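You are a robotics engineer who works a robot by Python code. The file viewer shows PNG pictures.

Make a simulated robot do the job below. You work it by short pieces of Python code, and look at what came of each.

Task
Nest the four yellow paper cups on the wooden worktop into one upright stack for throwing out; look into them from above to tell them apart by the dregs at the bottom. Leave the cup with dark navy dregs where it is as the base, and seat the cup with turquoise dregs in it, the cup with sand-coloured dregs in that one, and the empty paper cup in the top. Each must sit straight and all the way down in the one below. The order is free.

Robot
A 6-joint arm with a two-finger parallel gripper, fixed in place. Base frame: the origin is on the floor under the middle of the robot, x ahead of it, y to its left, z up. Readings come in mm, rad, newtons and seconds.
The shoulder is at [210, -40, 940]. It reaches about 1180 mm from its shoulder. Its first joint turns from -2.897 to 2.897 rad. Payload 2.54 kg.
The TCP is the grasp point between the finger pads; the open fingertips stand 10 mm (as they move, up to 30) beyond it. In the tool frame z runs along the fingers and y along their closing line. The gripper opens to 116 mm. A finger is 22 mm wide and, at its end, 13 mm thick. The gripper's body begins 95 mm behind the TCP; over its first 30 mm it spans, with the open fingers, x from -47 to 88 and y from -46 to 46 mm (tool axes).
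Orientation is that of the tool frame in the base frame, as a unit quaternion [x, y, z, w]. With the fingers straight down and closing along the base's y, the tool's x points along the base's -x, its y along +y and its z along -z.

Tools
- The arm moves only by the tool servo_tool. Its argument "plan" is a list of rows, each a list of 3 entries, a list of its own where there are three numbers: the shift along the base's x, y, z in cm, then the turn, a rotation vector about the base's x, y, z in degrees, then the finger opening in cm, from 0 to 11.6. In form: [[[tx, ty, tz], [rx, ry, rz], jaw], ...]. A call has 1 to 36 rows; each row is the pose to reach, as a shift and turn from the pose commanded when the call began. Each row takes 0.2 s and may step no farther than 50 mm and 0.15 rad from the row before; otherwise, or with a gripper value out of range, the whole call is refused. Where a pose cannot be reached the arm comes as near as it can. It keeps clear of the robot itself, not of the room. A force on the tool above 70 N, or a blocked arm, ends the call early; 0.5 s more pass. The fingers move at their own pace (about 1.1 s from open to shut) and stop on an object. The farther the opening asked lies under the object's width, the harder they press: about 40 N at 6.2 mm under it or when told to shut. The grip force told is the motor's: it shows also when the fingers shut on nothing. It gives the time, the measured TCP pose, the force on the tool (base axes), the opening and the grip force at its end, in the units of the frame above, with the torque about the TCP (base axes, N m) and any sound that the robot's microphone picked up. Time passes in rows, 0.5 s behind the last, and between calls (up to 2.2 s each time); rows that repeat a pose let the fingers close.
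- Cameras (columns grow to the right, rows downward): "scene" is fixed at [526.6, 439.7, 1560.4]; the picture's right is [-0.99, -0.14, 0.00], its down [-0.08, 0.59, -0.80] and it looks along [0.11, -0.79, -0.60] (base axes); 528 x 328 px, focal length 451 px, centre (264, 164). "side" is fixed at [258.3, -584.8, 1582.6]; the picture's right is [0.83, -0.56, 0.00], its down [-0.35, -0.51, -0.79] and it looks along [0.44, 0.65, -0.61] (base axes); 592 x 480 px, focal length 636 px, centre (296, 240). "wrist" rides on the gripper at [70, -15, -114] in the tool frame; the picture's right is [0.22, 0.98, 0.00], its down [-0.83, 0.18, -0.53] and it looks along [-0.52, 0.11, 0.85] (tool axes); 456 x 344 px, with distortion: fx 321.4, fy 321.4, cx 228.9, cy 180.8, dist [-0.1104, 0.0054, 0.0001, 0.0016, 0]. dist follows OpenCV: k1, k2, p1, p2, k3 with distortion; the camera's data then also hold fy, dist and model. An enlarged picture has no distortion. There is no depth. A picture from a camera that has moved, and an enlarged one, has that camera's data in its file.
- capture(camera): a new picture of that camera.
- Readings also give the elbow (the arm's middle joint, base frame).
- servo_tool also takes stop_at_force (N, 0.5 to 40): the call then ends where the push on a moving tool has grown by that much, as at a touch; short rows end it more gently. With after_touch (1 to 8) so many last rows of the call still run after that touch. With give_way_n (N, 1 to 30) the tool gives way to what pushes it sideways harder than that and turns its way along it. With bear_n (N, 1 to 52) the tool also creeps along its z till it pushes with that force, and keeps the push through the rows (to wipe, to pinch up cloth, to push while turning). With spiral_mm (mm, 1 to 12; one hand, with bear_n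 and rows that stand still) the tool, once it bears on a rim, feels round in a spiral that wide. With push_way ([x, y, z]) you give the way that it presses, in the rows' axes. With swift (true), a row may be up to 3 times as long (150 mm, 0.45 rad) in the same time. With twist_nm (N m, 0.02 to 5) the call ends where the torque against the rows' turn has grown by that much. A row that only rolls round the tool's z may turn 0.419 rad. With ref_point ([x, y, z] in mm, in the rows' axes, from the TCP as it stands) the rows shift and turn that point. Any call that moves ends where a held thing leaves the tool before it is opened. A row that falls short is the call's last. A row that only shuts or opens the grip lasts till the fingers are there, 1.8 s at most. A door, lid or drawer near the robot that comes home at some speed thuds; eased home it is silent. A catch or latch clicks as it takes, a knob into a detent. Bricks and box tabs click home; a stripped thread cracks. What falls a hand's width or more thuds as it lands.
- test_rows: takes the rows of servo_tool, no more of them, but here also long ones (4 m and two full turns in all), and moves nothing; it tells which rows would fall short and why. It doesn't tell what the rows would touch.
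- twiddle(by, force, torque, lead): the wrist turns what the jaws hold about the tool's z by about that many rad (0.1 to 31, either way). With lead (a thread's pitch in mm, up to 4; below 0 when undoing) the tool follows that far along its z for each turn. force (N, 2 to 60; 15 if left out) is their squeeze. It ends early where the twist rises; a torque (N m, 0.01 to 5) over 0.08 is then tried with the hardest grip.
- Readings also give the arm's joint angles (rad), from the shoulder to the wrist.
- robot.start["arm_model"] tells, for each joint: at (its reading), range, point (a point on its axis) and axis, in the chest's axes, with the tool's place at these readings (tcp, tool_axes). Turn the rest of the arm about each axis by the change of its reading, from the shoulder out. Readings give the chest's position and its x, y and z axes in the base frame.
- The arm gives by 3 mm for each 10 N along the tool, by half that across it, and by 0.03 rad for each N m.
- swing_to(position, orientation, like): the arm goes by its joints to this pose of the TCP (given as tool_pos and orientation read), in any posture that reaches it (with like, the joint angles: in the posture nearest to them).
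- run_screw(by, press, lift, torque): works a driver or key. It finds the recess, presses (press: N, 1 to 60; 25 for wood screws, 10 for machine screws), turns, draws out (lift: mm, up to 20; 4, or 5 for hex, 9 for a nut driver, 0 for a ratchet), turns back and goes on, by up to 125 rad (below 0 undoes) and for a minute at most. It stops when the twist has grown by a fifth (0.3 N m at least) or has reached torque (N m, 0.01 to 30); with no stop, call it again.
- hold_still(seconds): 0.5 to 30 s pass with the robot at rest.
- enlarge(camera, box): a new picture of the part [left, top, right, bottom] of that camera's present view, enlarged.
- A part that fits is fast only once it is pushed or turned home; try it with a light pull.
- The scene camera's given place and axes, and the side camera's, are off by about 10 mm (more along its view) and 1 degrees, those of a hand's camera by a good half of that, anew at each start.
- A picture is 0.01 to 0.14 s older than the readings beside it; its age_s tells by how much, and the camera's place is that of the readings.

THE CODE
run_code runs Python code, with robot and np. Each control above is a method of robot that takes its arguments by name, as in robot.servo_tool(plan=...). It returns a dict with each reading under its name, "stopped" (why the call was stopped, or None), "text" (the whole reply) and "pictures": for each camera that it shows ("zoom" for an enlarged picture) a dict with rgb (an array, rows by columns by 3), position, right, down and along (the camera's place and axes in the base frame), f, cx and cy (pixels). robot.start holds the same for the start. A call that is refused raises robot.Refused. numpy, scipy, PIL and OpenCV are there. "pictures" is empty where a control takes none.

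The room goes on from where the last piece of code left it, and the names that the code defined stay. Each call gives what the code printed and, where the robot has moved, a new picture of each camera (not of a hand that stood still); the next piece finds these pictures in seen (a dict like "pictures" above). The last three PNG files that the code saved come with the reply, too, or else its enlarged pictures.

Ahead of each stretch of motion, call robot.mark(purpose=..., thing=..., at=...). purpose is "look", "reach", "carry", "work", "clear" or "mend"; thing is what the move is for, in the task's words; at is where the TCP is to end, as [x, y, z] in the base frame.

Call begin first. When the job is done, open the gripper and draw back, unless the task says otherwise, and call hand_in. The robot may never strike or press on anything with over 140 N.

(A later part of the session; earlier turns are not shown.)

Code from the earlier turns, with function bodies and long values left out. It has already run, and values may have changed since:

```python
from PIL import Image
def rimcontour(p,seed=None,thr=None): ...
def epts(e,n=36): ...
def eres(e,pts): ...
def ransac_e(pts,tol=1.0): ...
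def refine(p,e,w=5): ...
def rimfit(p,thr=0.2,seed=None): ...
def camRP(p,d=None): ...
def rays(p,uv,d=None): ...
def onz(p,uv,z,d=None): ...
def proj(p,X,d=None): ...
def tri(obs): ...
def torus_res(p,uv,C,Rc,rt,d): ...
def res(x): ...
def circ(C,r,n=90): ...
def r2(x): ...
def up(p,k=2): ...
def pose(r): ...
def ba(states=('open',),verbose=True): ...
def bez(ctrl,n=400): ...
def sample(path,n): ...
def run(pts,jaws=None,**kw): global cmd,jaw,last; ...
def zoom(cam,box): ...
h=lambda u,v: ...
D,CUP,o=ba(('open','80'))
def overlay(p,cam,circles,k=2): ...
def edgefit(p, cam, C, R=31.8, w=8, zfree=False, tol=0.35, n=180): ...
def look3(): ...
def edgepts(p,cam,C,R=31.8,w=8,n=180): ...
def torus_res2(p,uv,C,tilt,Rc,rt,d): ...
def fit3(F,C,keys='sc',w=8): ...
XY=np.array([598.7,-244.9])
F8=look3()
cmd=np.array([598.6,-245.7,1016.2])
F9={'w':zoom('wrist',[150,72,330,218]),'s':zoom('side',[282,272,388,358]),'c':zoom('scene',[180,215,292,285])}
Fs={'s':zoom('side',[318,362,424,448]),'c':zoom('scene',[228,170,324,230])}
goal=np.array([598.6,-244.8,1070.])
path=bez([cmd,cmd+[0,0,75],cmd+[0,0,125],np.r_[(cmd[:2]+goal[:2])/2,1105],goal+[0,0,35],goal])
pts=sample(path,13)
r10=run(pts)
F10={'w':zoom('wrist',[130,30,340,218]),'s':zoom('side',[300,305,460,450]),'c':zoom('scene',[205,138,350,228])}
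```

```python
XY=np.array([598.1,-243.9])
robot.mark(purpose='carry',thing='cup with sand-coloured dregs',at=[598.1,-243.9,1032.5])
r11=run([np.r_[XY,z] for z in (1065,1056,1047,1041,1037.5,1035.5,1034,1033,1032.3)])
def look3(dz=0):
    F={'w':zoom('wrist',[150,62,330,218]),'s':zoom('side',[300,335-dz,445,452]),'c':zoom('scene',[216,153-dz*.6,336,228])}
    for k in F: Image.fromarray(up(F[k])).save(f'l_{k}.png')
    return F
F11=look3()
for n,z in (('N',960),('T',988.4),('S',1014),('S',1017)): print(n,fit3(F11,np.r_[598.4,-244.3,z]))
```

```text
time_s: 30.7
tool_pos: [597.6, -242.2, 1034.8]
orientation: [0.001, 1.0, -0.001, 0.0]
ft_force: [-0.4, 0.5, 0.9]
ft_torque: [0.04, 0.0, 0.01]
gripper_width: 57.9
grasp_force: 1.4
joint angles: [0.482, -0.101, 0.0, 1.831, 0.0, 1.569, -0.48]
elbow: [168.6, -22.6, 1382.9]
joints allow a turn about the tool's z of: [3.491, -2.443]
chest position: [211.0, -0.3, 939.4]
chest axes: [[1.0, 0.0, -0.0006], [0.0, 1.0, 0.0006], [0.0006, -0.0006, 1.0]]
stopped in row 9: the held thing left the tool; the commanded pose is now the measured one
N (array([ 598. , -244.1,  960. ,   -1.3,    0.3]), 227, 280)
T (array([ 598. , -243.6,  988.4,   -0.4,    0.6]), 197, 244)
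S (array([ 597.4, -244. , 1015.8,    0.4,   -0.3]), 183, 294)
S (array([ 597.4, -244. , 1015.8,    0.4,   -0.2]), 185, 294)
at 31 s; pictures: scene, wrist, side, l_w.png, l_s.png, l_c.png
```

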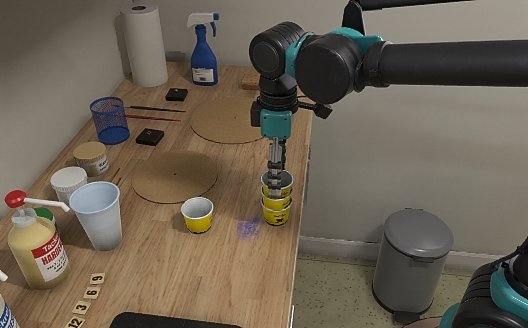

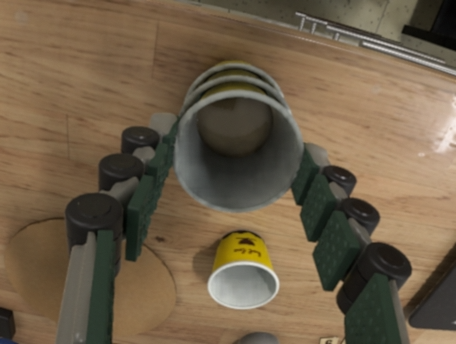

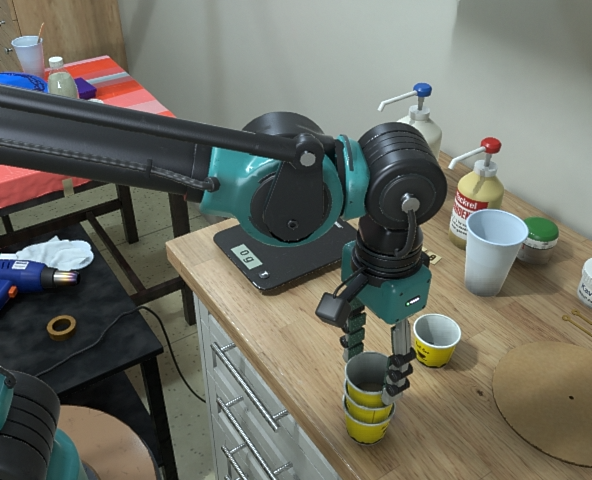

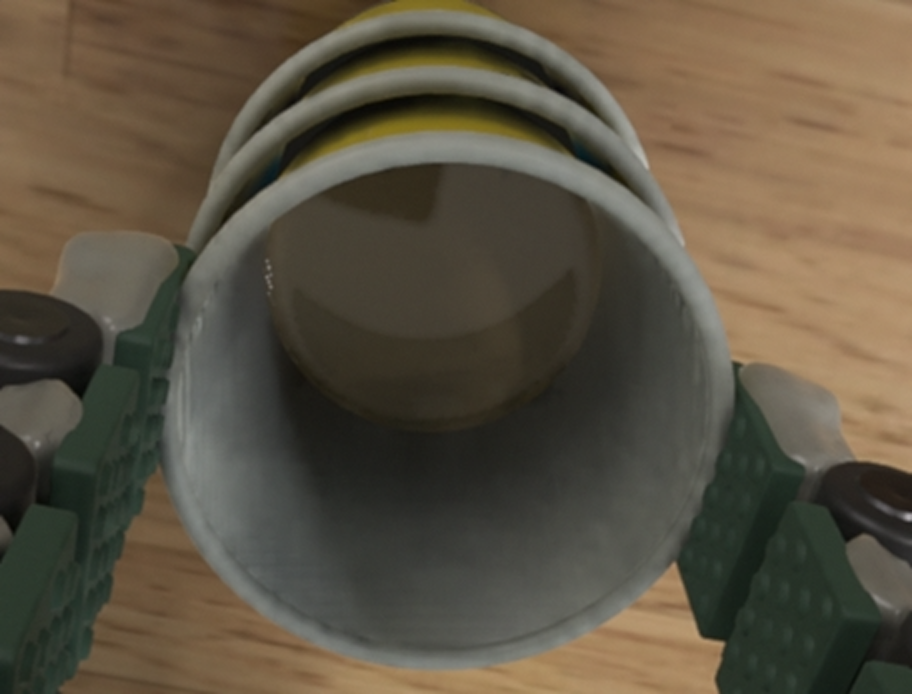

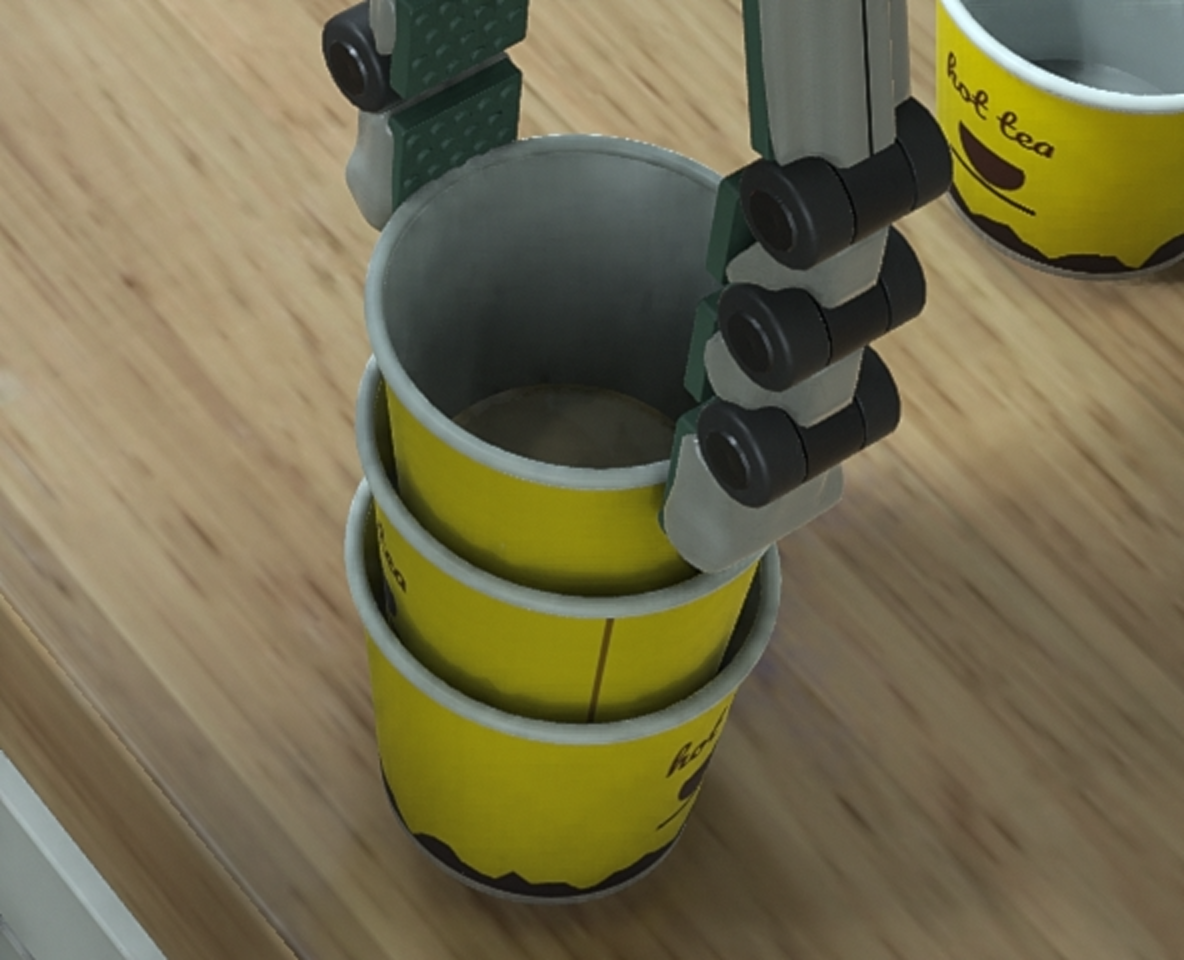

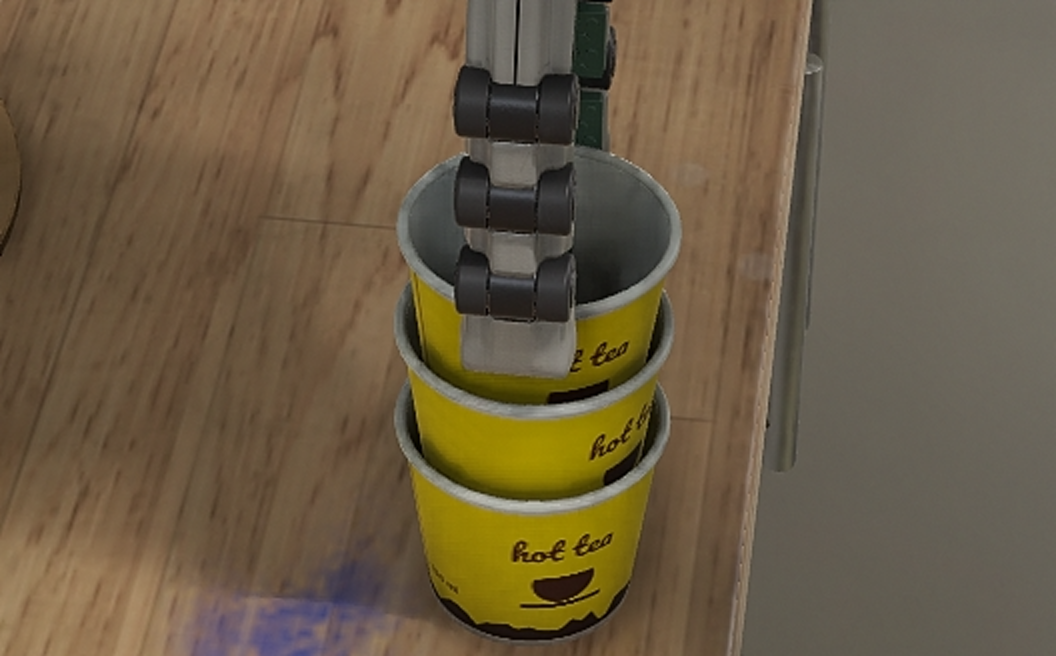

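```python
robot.mark(purpose='clear',thing='cup with sand-coloured dregs',at=cmd.tolist())
run([cmd],[8.0])
goal=np.array([751.0,-201.4,978.5])
robot.mark(purpose='reach',thing='empty paper cup',at=goal.tolist())
path=bez([cmd,cmd+[0,0,45],np.r_[cmd[:2]*.65+goal[:2]*.35,1085],goal+[0,0,100],goal+[0,0,50],goal])
pts=sample(path,12);print(pts.round(0))
r12=run(np.vstack([pts,[goal]]),[8]*12+[5.76])
F12={'w':zoom('wrist',[150,72,330,218]),'s':zoom('side',[310,290,510,452]),'c':zoom('scene',[160,155,310,248])}
for n,z in (('N',960),('T',988.4),('S',1016)): print(n,fit3(F12,np.r_[598.,-244.,z],w=5))
```

```text
time_s: 31.7
tool_pos: [597.1, -242.0, 1034.5]
orientation: [0.001, 1.0, -0.001, 0.0]
ft_force: [0.1, -0.2, -1.2]
mean force: [0.06, -0.43, 0.35]
ft_torque: [0.03, 0.0, -0.01]
gripper_width: 79.4
grasp_force: 0.1
joint angles: [0.482, -0.103, 0.0, 1.831, 0.0, 1.571, -0.48]
elbow: [168.6, -22.6, 1382.9]
joints allow a turn about the tool's z of: [3.491, -2.443]
chest position: [211.0, -0.3, 939.4]
chest axes: [[1.0, 0.0, -0.0006], [0.0, 1.0, 0.0006], [0.0006, -0.0006, 1.0]]
[[ 598. -242. 1039.]
 [ 602. -241. 1052.]
 [ 615. -237. 1065.]
 [ 638. -231. 1072.]
 [ 665. -224. 1073.]
 [ 693. -217. 1068.]
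 [ 719. -210. 1056.]
 [ 738. -205. 1038.]
 [ 748. -202. 1015.]
 [ 751. -201.  996.]
 [ 751. -201.  983.]
 [ 751. -201.  978.]]
time_s: 36.1
tool_pos: [750.9, -202.8, 980.2]
orientation: [0.001, 1.0, 0.001, -0.002]
ft_force: [-0.3, 0.0, 1.7]
ft_torque: [-0.01, -0.01, 0.04]
gripper_width: 49.7
grasp_force: 5.2
joint angles: [0.29, 0.223, 0.0, 1.955, 0.0, 1.574, -0.29]
elbow: [304.5, -65.5, 1372.2]
joints allow a turn about the tool's z of: [3.142, -2.618]
chest position: [211.1, -0.3, 939.3]
chest axes: [[1.0, 0.0, -0.0008], [0.0, 1.0, 0.0006], [0.0008, -0.0006, 1.0]]
N (array([ 598. , -244. ,  960.1,   -0.2,    0.4]), 217, 259)
T (array([ 598.1, -244. ,  988.7,   -0.6,    0.3]), 179, 237)
S (array([ 597.2, -243.6, 1016.5,   -0.2,   -0.8]), 298, 360)
at 36 s; pictures: scene, wrist, side, 101_zoom.png, 102_zoom.png, 103_zoom.png
```

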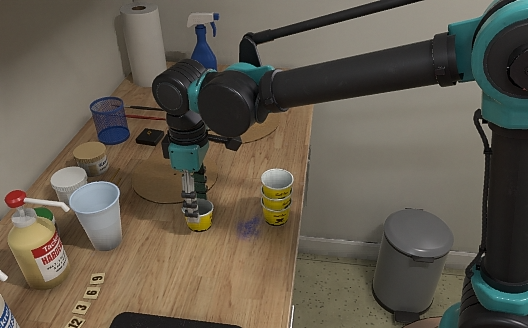

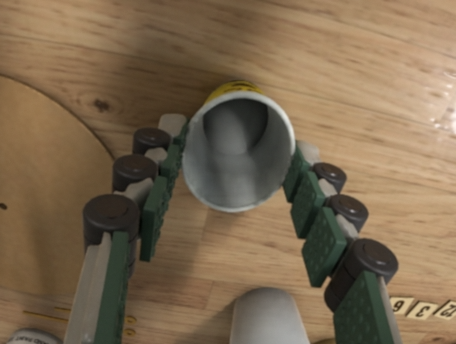

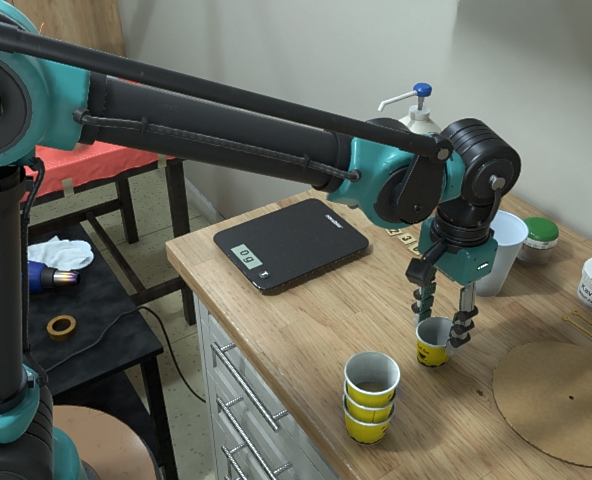

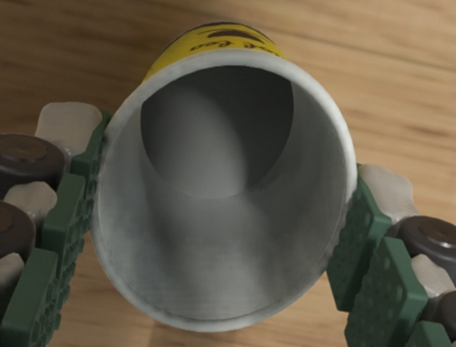

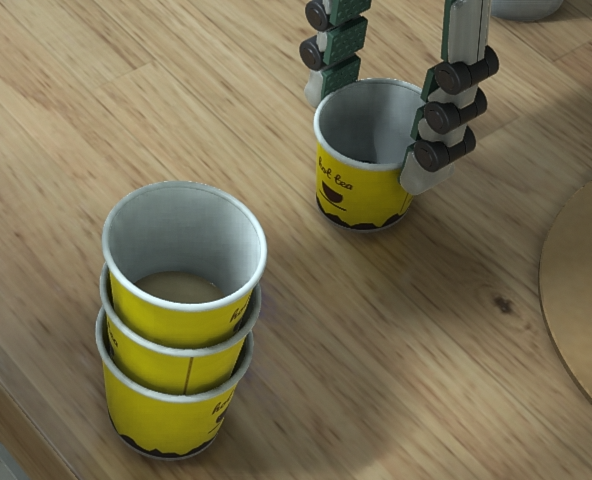

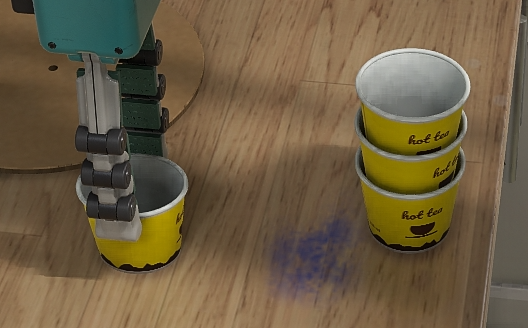

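```python
p=zoom('wrist',[150,72,330,218])
print(rimfit(F12['w'],0.3)); print(rimfit(p,0.3))
q=zoom('side',[385,285,491,371])
print(r12['text'])
```

```text
(((221.11346435546875, 189.56748962402344), (262.6720275878906, 291.1109313964844), 30.396745681762695), np.float64(0.7111111111111111))
(((221.16281127929688, 189.57421875), (262.5697937011719, 291.0863342285156), 30.279020309448242), np.float64(0.6944444444444444))
time_s: 36.1
tool_pos: [750.9, -202.8, 980.2]
orientation: [0.001, 1.0, 0.001, -0.002]
ft_force: [-0.3, 0.0, 1.7]
ft_torque: [-0.01, -0.01, 0.04]
gripper_width: 49.7
grasp_force: 5.2
joint angles: [0.29, 0.223, 0.0, 1.955, 0.0, 1.574, -0.29]
elbow: [304.5, -65.5, 1372.2]
joints allow a turn about the tool's z of: [3.142, -2.618]
chest position: [211.1, -0.3, 939.3]
chest axes: [[1.0, 0.0, -0.0008], [0.0, 1.0, 0.0006], [0.0008, -0.0006, 1.0]]
at 36 s; pictures: 105_zoom.png, 106_zoom.png
```

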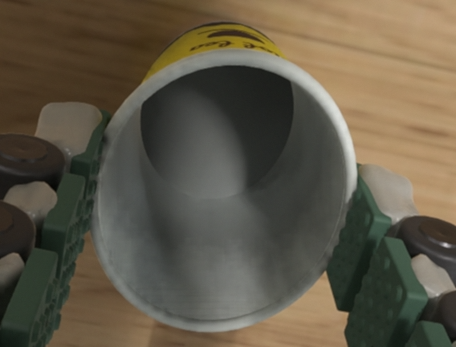

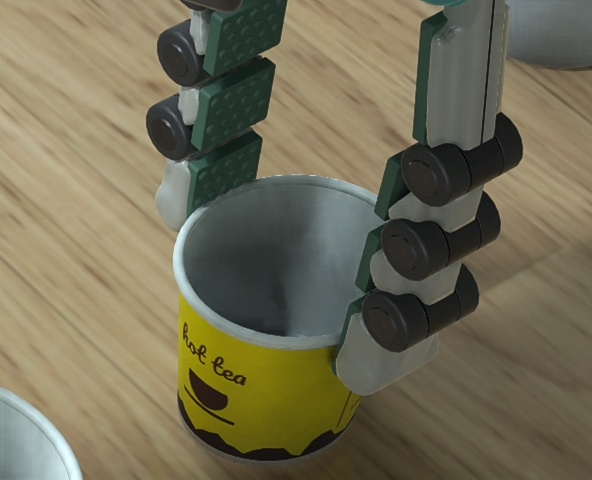

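```python
robot.mark(purpose='mend',thing='empty paper cup',at=cmd.tolist())
r13=run([cmd],[5.8])
p=zoom('wrist',[150,72,330,218]);print(rimfit(p,0.3),rimfit(F9['w'],0.3))
q=zoom('side',[385,285,491,371])
```

```text
time_s: 36.4
tool_pos: [751.3, -202.0, 979.3]
orientation: [0.001, 1.0, 0.001, -0.002]
ft_force: [-0.1, 0.4, 0.0]
mean force: [0.03, 0.14, 0.16]
ft_torque: [0.03, 0.01, 0.01]
gripper_width: 57.2
grasp_force: 0.0
joint angles: [0.29, 0.223, 0.0, 1.957, 0.002, 1.574, -0.29]
elbow: [304.5, -65.5, 1372.2]
joints allow a turn about the tool's z of: [3.142, -2.618]
chest position: [211.2, -0.3, 939.3]
chest axes: [[1.0, 0.0, -0.0008], [0.0, 1.0, 0.0006], [0.0008, -0.0006, 1.0]]
(((220.47933959960938, 190.07131958007812), (281.3197326660156, 298.24993896484375), 58.900638580322266), np.float64(0.7611111111111111)) (((221.3158721923828, 186.0591583251953), (286.65484619140625, 311.4045104980469), 81.26435089111328), np.float64(0.7444444444444445))
at 36 s; pictures: scene, wrist, side, 108_zoom.png, 109_zoom.png
```

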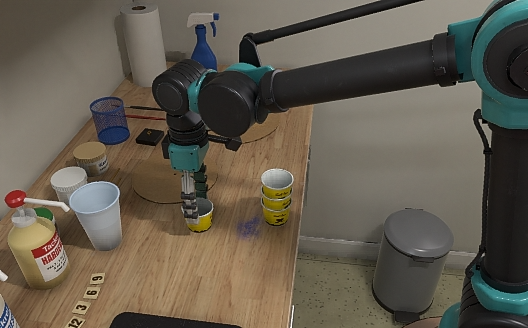

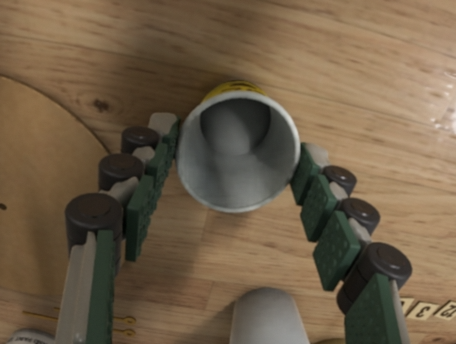

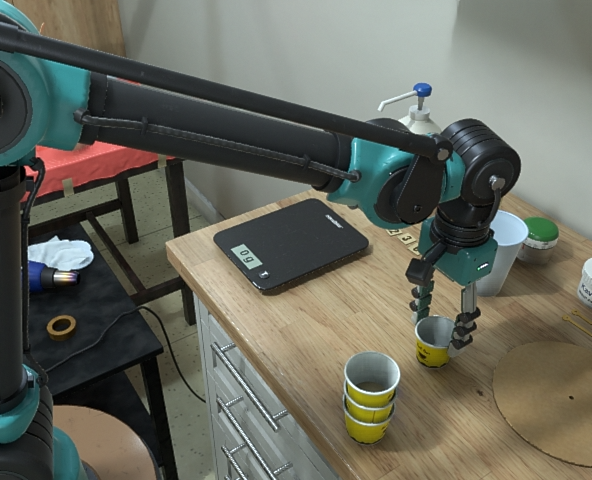

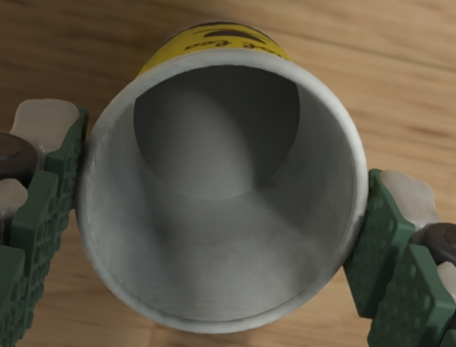

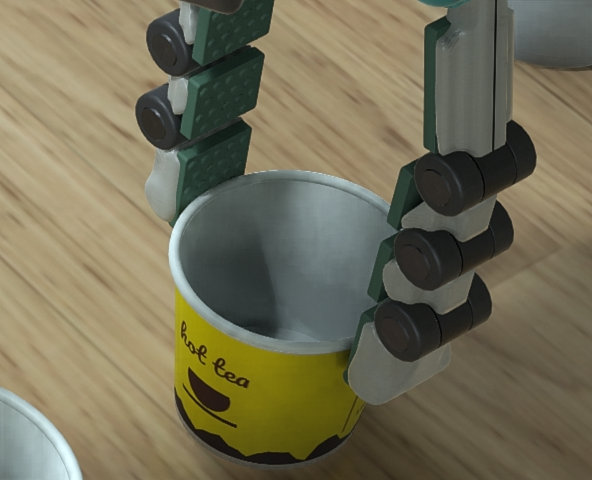

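```python
r14=robot.hold_still(seconds=0.5);print(r14['text'])
F14={'w':zoom('wrist',[150,72,330,218]),'s':zoom('side',[385,285,491,371]),'c':zoom('scene',[149,184,245,244])}
print(rimfit(F14['w'],0.3))
```

```text
time_s: 36.9
tool_pos: [751.4, -202.1, 979.4]
orientation: [0.001, 1.0, 0.001, -0.002]
ft_force: [-0.1, -0.3, 0.2]
mean force: [0.25, 0.21, -0.22]
ft_torque: [0.0, 0.01, 0.0]
gripper_width: 57.5
grasp_force: 0.6
joint angles: [0.29, 0.223, 0.0, 1.957, 0.002, 1.574, -0.29]
elbow: [304.5, -65.5, 1372.2]
chest position: [211.2, -0.3, 939.3]
chest axes: [[1.0, 0.0, -0.0008], [0.0, 1.0, 0.0006], [0.0008, -0.0006, 1.0]]
(((220.42510986328125, 189.89637756347656), (286.4453430175781, 313.0644836425781), 82.17123413085938), np.float64(0.7))
at 37 s; pictures: scene, wrist, side, 112_zoom.png, 113_zoom.png, 114_zoom.png
```

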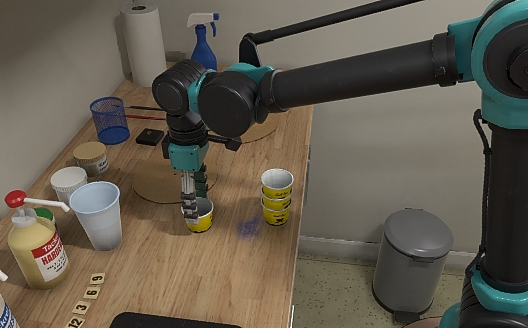

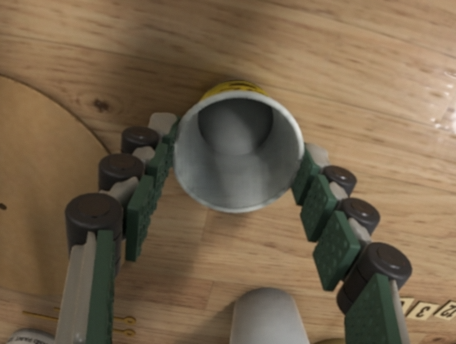

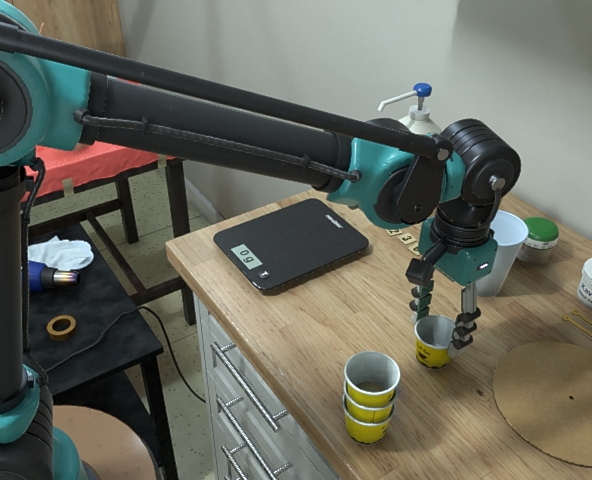

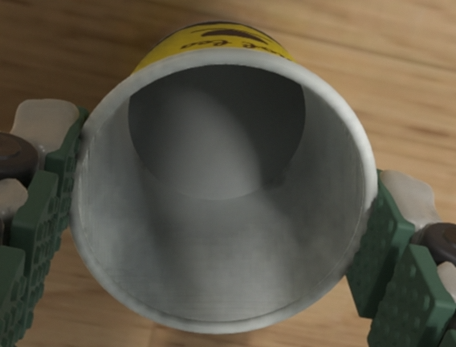

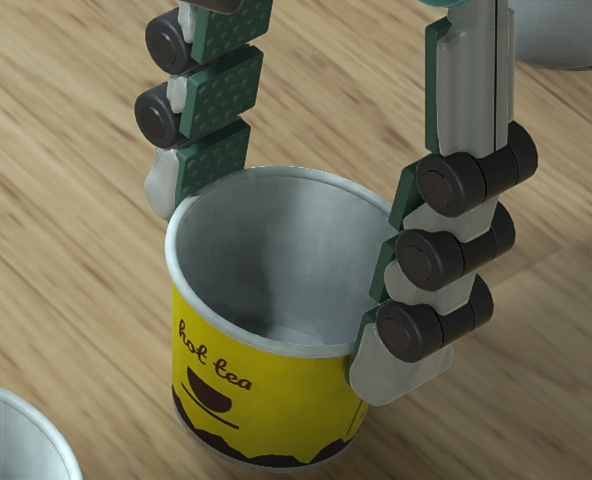

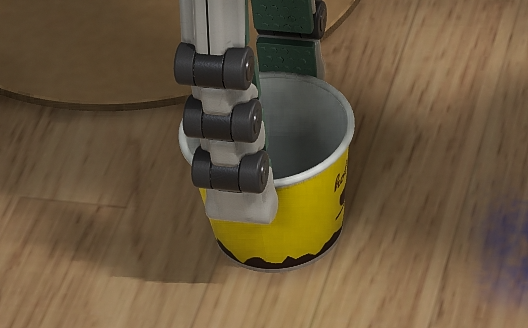

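```python
goal=np.array([597.0,-243.8,1098.])
robot.mark(purpose='carry',thing='empty paper cup',at=[597.,-243.8,1060.])
path=bez([cmd,cmd+[0,0,95],cmd+[0,0,155],np.r_[(cmd[:2]+goal[:2])/2,1132],goal+[0,0,35],goal])
pts=sample(path,15);print(pts.round(0))
r15=run(pts)
F15={'w':zoom('wrist',[130,30,340,218]),'s':zoom('side',[285,285,490,450]),'c':zoom('scene',[195,125,360,228])}
print('S',fit3(F15,np.r_[597.3,-243.7,1016.4],w=5),'E',fit3(F15,np.array(r15['tool_pos'])-[0,0,19.4],w=6))
```

```text
[[ 751. -201.  982.]
 [ 751. -201.  992.]
 [ 751. -201. 1007.]
 [ 750. -202. 1027.]
 [ 747. -202. 1051.]
 [ 741. -204. 1075.]
 [ 727. -208. 1098.]
 [ 705. -214. 1115.]
 [ 680. -221. 1123.]
 [ 655. -228. 1125.]
 [ 633. -234. 1123.]
 [ 614. -239. 1118.]
 [ 602. -242. 1110.]
 [ 597. -244. 1102.]
 [ 597. -244. 1098.]]
time_s: 37.4
tool_pos: [751.5, -202.1, 983.0]
orientation: [0.001, 1.0, 0.001, -0.002]
ft_force: [-0.7, 0.6, -0.1]
ft_torque: [0.04, 0.02, -0.02]
gripper_width: 57.5
grasp_force: 1.4
joint angles: [0.29, 0.22, 0.0, 1.948, 0.002, 1.574, -0.288]
elbow: [301.0, -67.5, 1376.2]
joints allow a turn about the tool's z of: [3.142, -2.618]
chest position: [211.2, -0.3, 939.3]
chest axes: [[1.0, 0.0, -0.0008], [0.0, 1.0, 0.0006], [0.0008, -0.0006, 1.0]]
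stopped in row 2: the held thing left the tool; the commanded pose is now the measured one
S (array([ 597.2, -243.6, 1016.5,   -0.2,   -0.7]), 301, 360) E (array([ 750.7, -202.5,  963.4,    1.6,    0.1]), 150, 236)
at 37 s; pictures: scene, wrist, side, 117_zoom.png, 118_zoom.png, 119_zoom.png
```

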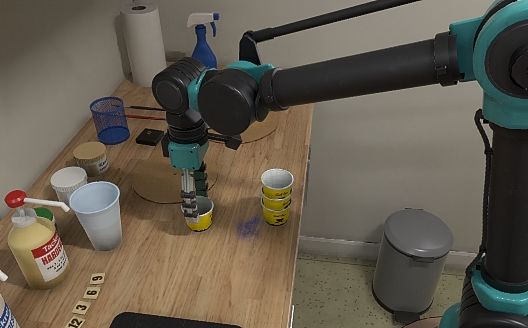

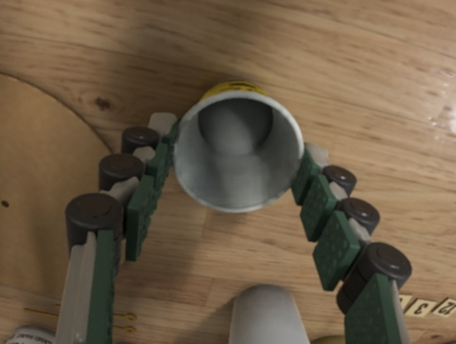

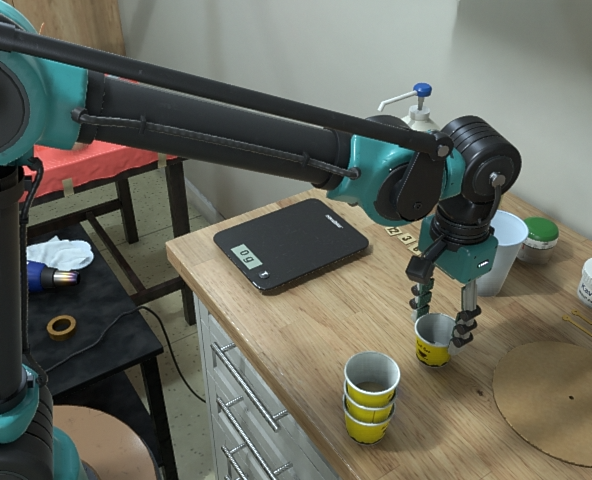

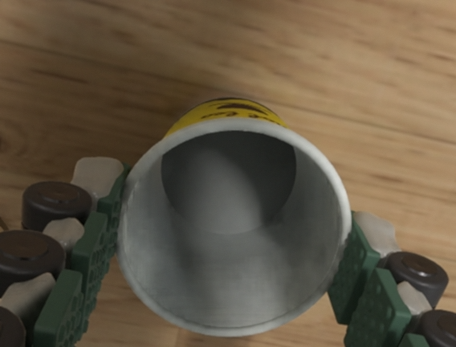

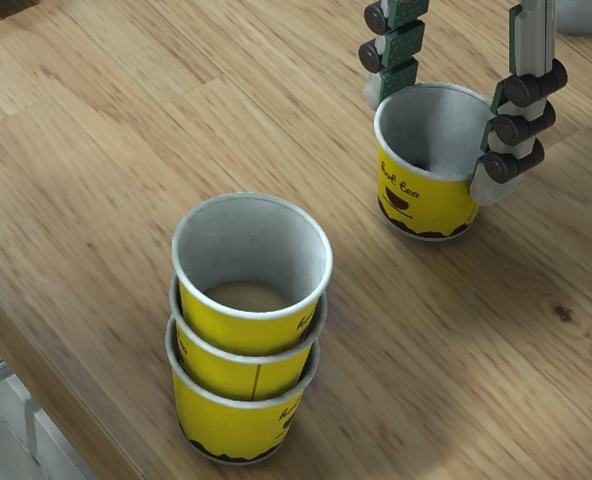

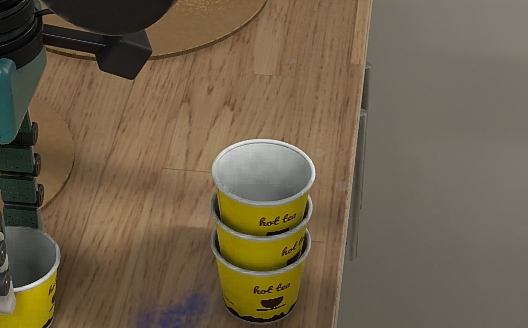

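```python
goal=np.array([597.2,-243.8,1098.])
robot.mark(purpose='carry',thing='empty paper cup',at=[597.,-243.8,1060.])
path=bez([cmd,cmd+[0,0,92],cmd+[0,0,150],np.r_[(cmd[:2]+goal[:2])/2,1132],goal+[0,0,35],goal])
pts=sample(path,15)
r15=run(pts)
F15={'w':zoom('wrist',[130,30,340,218]),'s':zoom('side',[285,285,490,450]),'c':zoom('scene',[195,125,360,228])}
print('S',fit3(F15,np.r_[597.3,-243.7,1016.4],w=5),'E',fit3(F15,np.array(r15['tool_pos'])-[0,0,19.4],w=6))
```

```text
time_s: 40.8
tool_pos: [595.9, -242.9, 1098.2]
orientation: [0.001, 1.0, 0.001, -0.002]
ft_force: [-0.7, -0.4, 0.1]
ft_torque: [-0.01, 0.0, -0.02]
gripper_width: 57.5
grasp_force: 0.9
joint angles: [0.485, -0.131, 0.0, 1.665, 0.0, 1.574, -0.483]
elbow: [156.7, -13.2, 1381.3]
joints allow a turn about the tool's z of: [3.491, -2.443]
chest position: [211.0, -0.3, 939.4]
chest axes: [[1.0, 0.0, -0.0006], [0.0, 1.0, 0.0006], [0.0006, -0.0006, 1.0]]
S (array([ 597.2, -243.7, 1016.4,    0.1,   -0.6]), 194, 257) E (array([ 595.2, -244. , 1078.7,   -0.2,   -0.3]), 164, 288)
at 41 s; pictures: scene, wrist, side, 122_zoom.png, 123_zoom.png, 124_zoom.png
```

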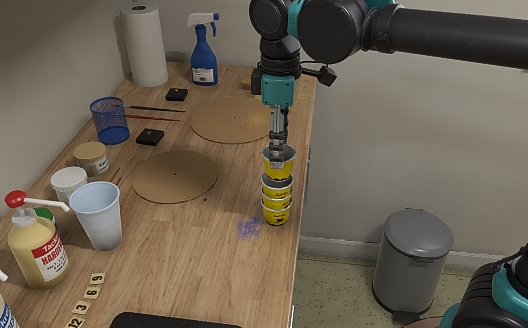

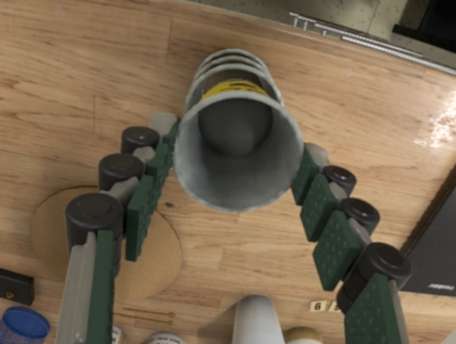

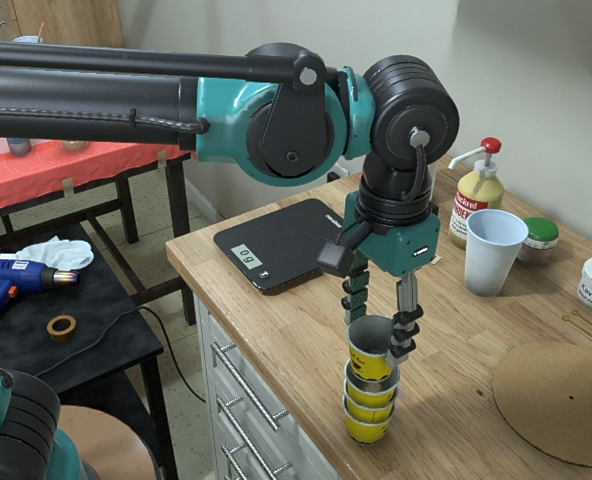

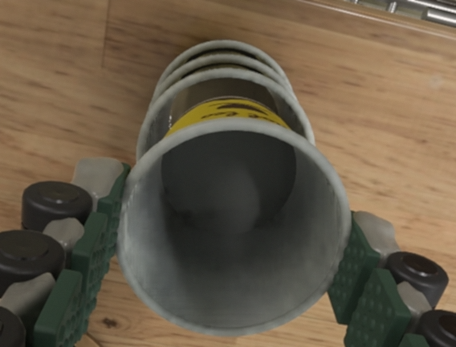

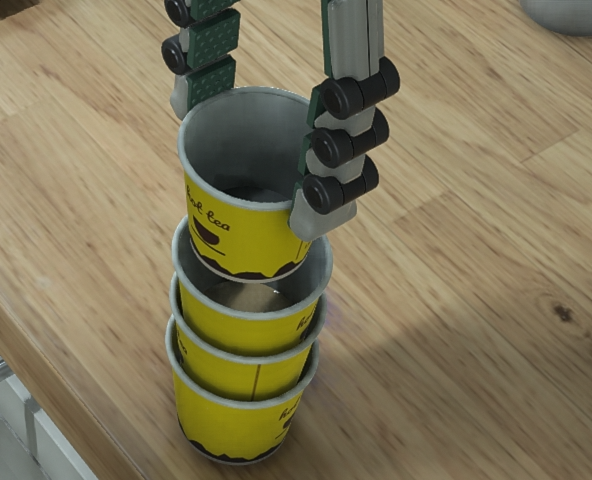

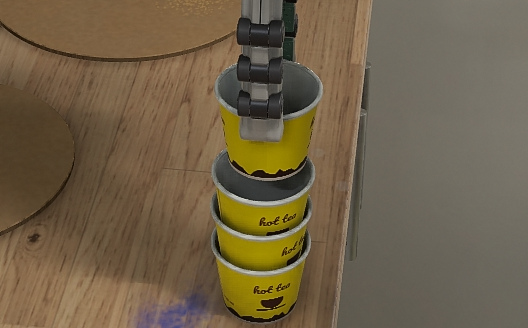

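```python
XY=np.array([598.8,-243.7])
robot.mark(purpose='carry',thing='empty paper cup',at=[598.8,-243.7,1061.2])
r16=run([np.r_[XY,z] for z in (1093,1084,1075,1069.5,1066,1064,1062.4,1061.2)])
F16=look3(20)
for n,z in (('N',960),('T',988.4),('S',1016.3),('E',1044.5)): print(n,fit3(F16,np.r_[597.6,-244,z],w=5))
```

```text
time_s: 43.2
tool_pos: [598.2, -243.7, 1061.8]
orientation: [0.001, 1.0, 0.001, -0.002]
ft_force: [0.0, -0.9, 1.6]
ft_torque: [0.03, -0.01, -0.01]
gripper_width: 58.2
grasp_force: 1.7
joint angles: [0.482, -0.112, 0.0, 1.763, 0.0, 1.574, -0.482]
elbow: [164.1, -17.6, 1382.5]
joints allow a turn about the tool's z of: [3.491, -2.443]
chest position: [211.0, -0.3, 939.4]
chest axes: [[1.0, 0.0, -0.0006], [0.0, 1.0, 0.0006], [0.0006, -0.0006, 1.0]]
N (array([ 598.3, -244. ,  959.9,   -0. ,    0.4]), 215, 255)
T (array([ 598.2, -244.1,  988.6,   -0.8,    1.1]), 173, 242)
S (array([ 597.6, -244.6, 1016.4,   -2.2,   -0.4]), 181, 246)
E (array([ 597.7, -244.3, 1044.4,   -0.1,   -0.9]), 176, 292)
at 43 s; pictures: scene, wrist, side, l_w.png, l_s.png, l_c.png
```

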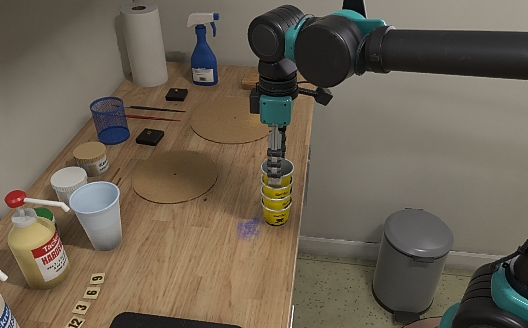

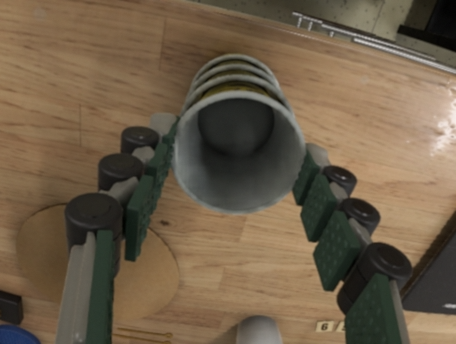

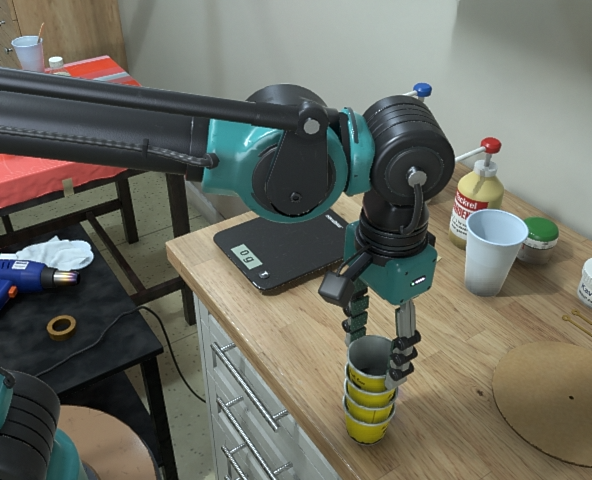

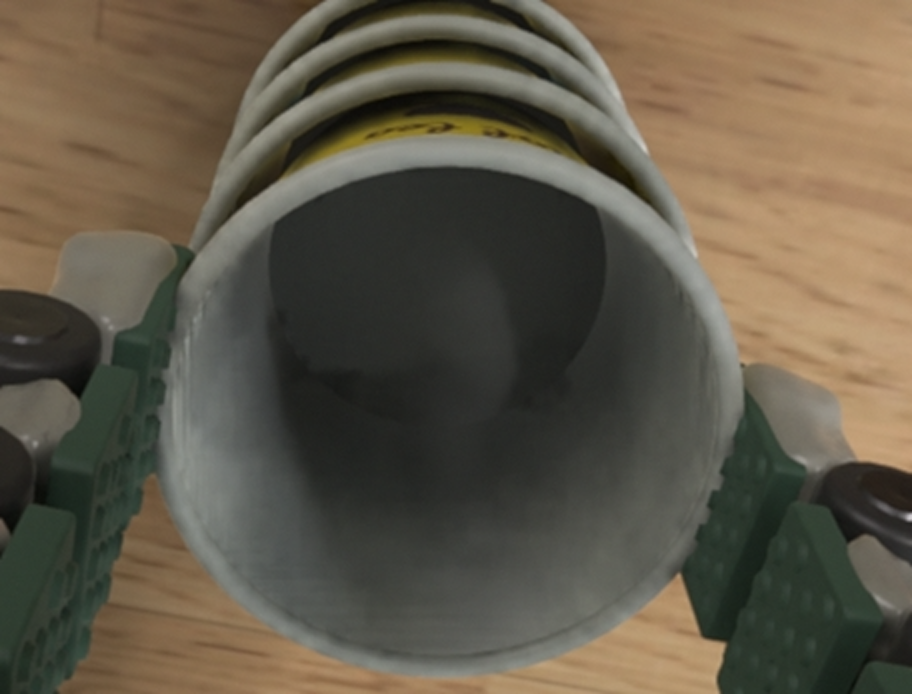

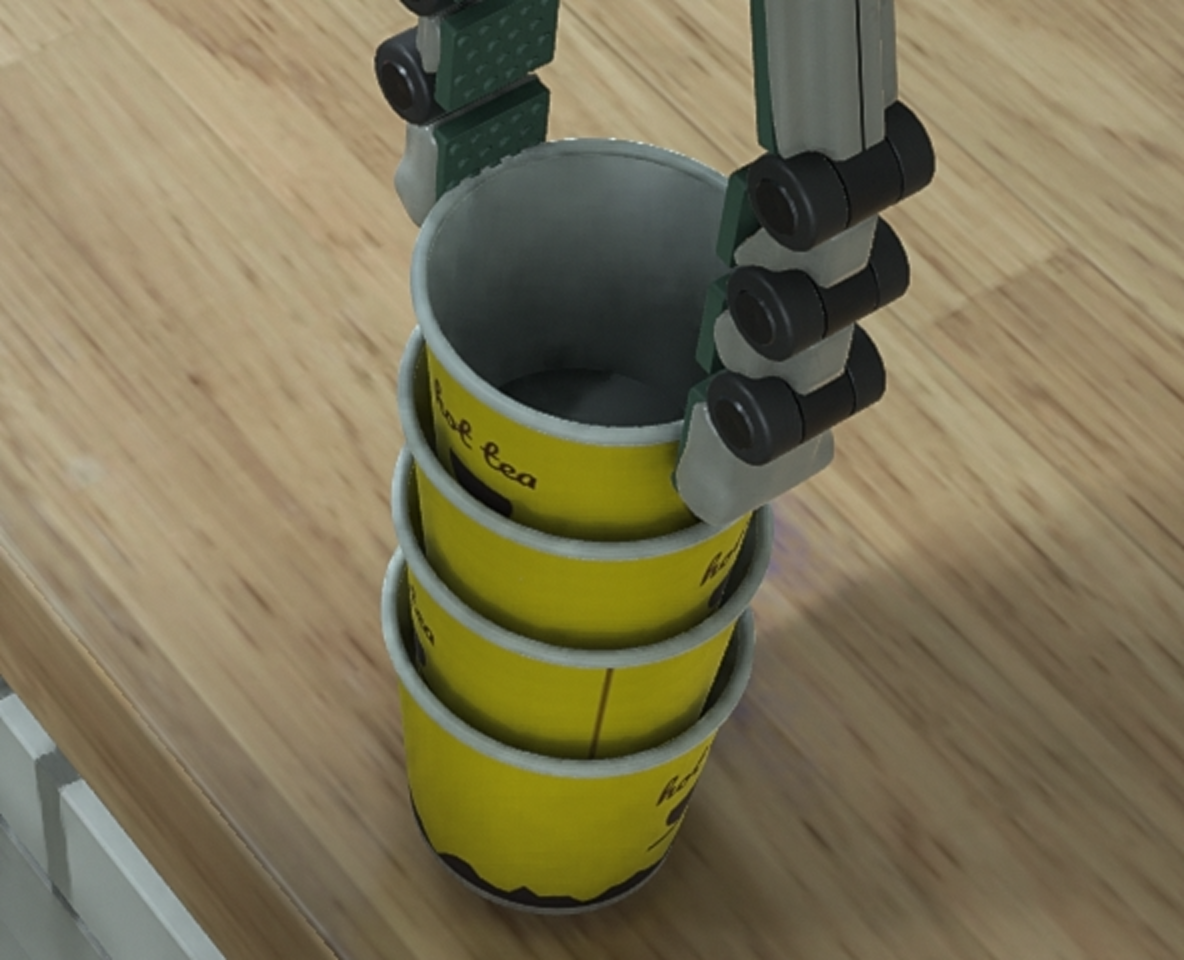

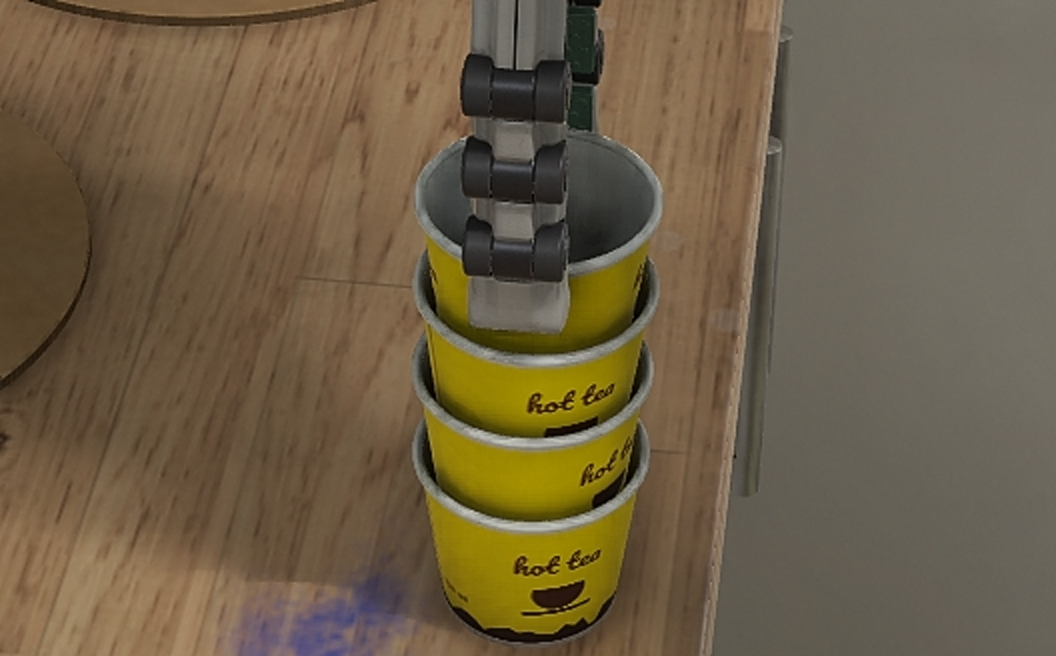

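```python
robot.mark(purpose='clear',thing='empty paper cup',at=[598.6,-244.2,1079.])
XY2=np.array([598.6,-244.2])
run([cmd]+[np.r_[XY2,z] for z in (1067,1076,1080,1080,1079)],[7.2,7.2,7.2,7.2,5.3,5.3])
robot.mark(purpose='work',thing='stack of paper cups',at=[598.6,-244.2,1072.])
r17=run([np.r_[XY2,z] for z in [1076.5,1074.5]+list(np.arange(1073.4,1063,-0.9))],stop_at_force=14)
F17=look3(20)
for n,z in (('N',960),('T',988.4),('S',1016.3),('E',1044.3)): print(n,fit3(F17,np.r_[597.8,-244.2,z],w=5))
```

```text
time_s: 45.7
tool_pos: [598.3, -243.6, 1079.1]
orientation: [0.001, 1.0, 0.002, -0.003]
ft_force: [0.8, -0.7, -0.2]
ft_torque: [-0.03, -0.01, 0.02]
gripper_width: 52.8
grasp_force: 0.0
joint angles: [0.482, -0.117, 0.0, 1.714, 0.0, 1.576, -0.48]
elbow: [164.0, -14.2, 1382.8]
joints allow a turn about the tool's z of: [3.491, -2.443]
chest position: [211.0, -0.3, 939.4]
chest axes: [[1.0, 0.0, -0.0006], [0.0, 1.0, 0.0006], [0.0006, -0.0006, 1.0]]
time_s: 48.2
tool_pos: [599.1, -243.9, 1074.2]
orientation: [0.001, 1.0, 0.0, -0.002]
ft_force: [-0.1, -0.7, 4.1]
ft_torque: [-0.1, 0.02, 0.0]
gripper_width: 53.3
grasp_force: 0.8
joint angles: [0.478, -0.117, 0.0, 1.728, -0.002, 1.574, -0.478]
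elbow: [164.0, -14.2, 1382.8]
joints allow a turn about the tool's z of: [3.491, -2.443]
chest position: [210.9, -0.2, 939.4]
chest axes: [[1.0, 0.0, -0.0006], [0.0, 1.0, 0.0006], [0.0006, -0.0006, 1.0]]
stopped in row 10: the force on the tool changed by as much as was asked; the commanded pose now lies on the row's line, as far along as the tool got
N (array([ 598. , -244. ,  959.7,    0.2,    0.8]), 203, 249)
T (array([ 598.1, -244.2,  988.7,   -0.4,    0.7]), 183, 213)
S (array([ 597.4, -244.2, 1016.7,   -0.2,   -0.3]), 181, 229)
E (array([ 597. , -244.3, 1045.1,    0. ,   -1.1]), 176, 297)
at 48 s; pictures: scene, wrist, side, l_w.png, l_s.png, l_c.png
```

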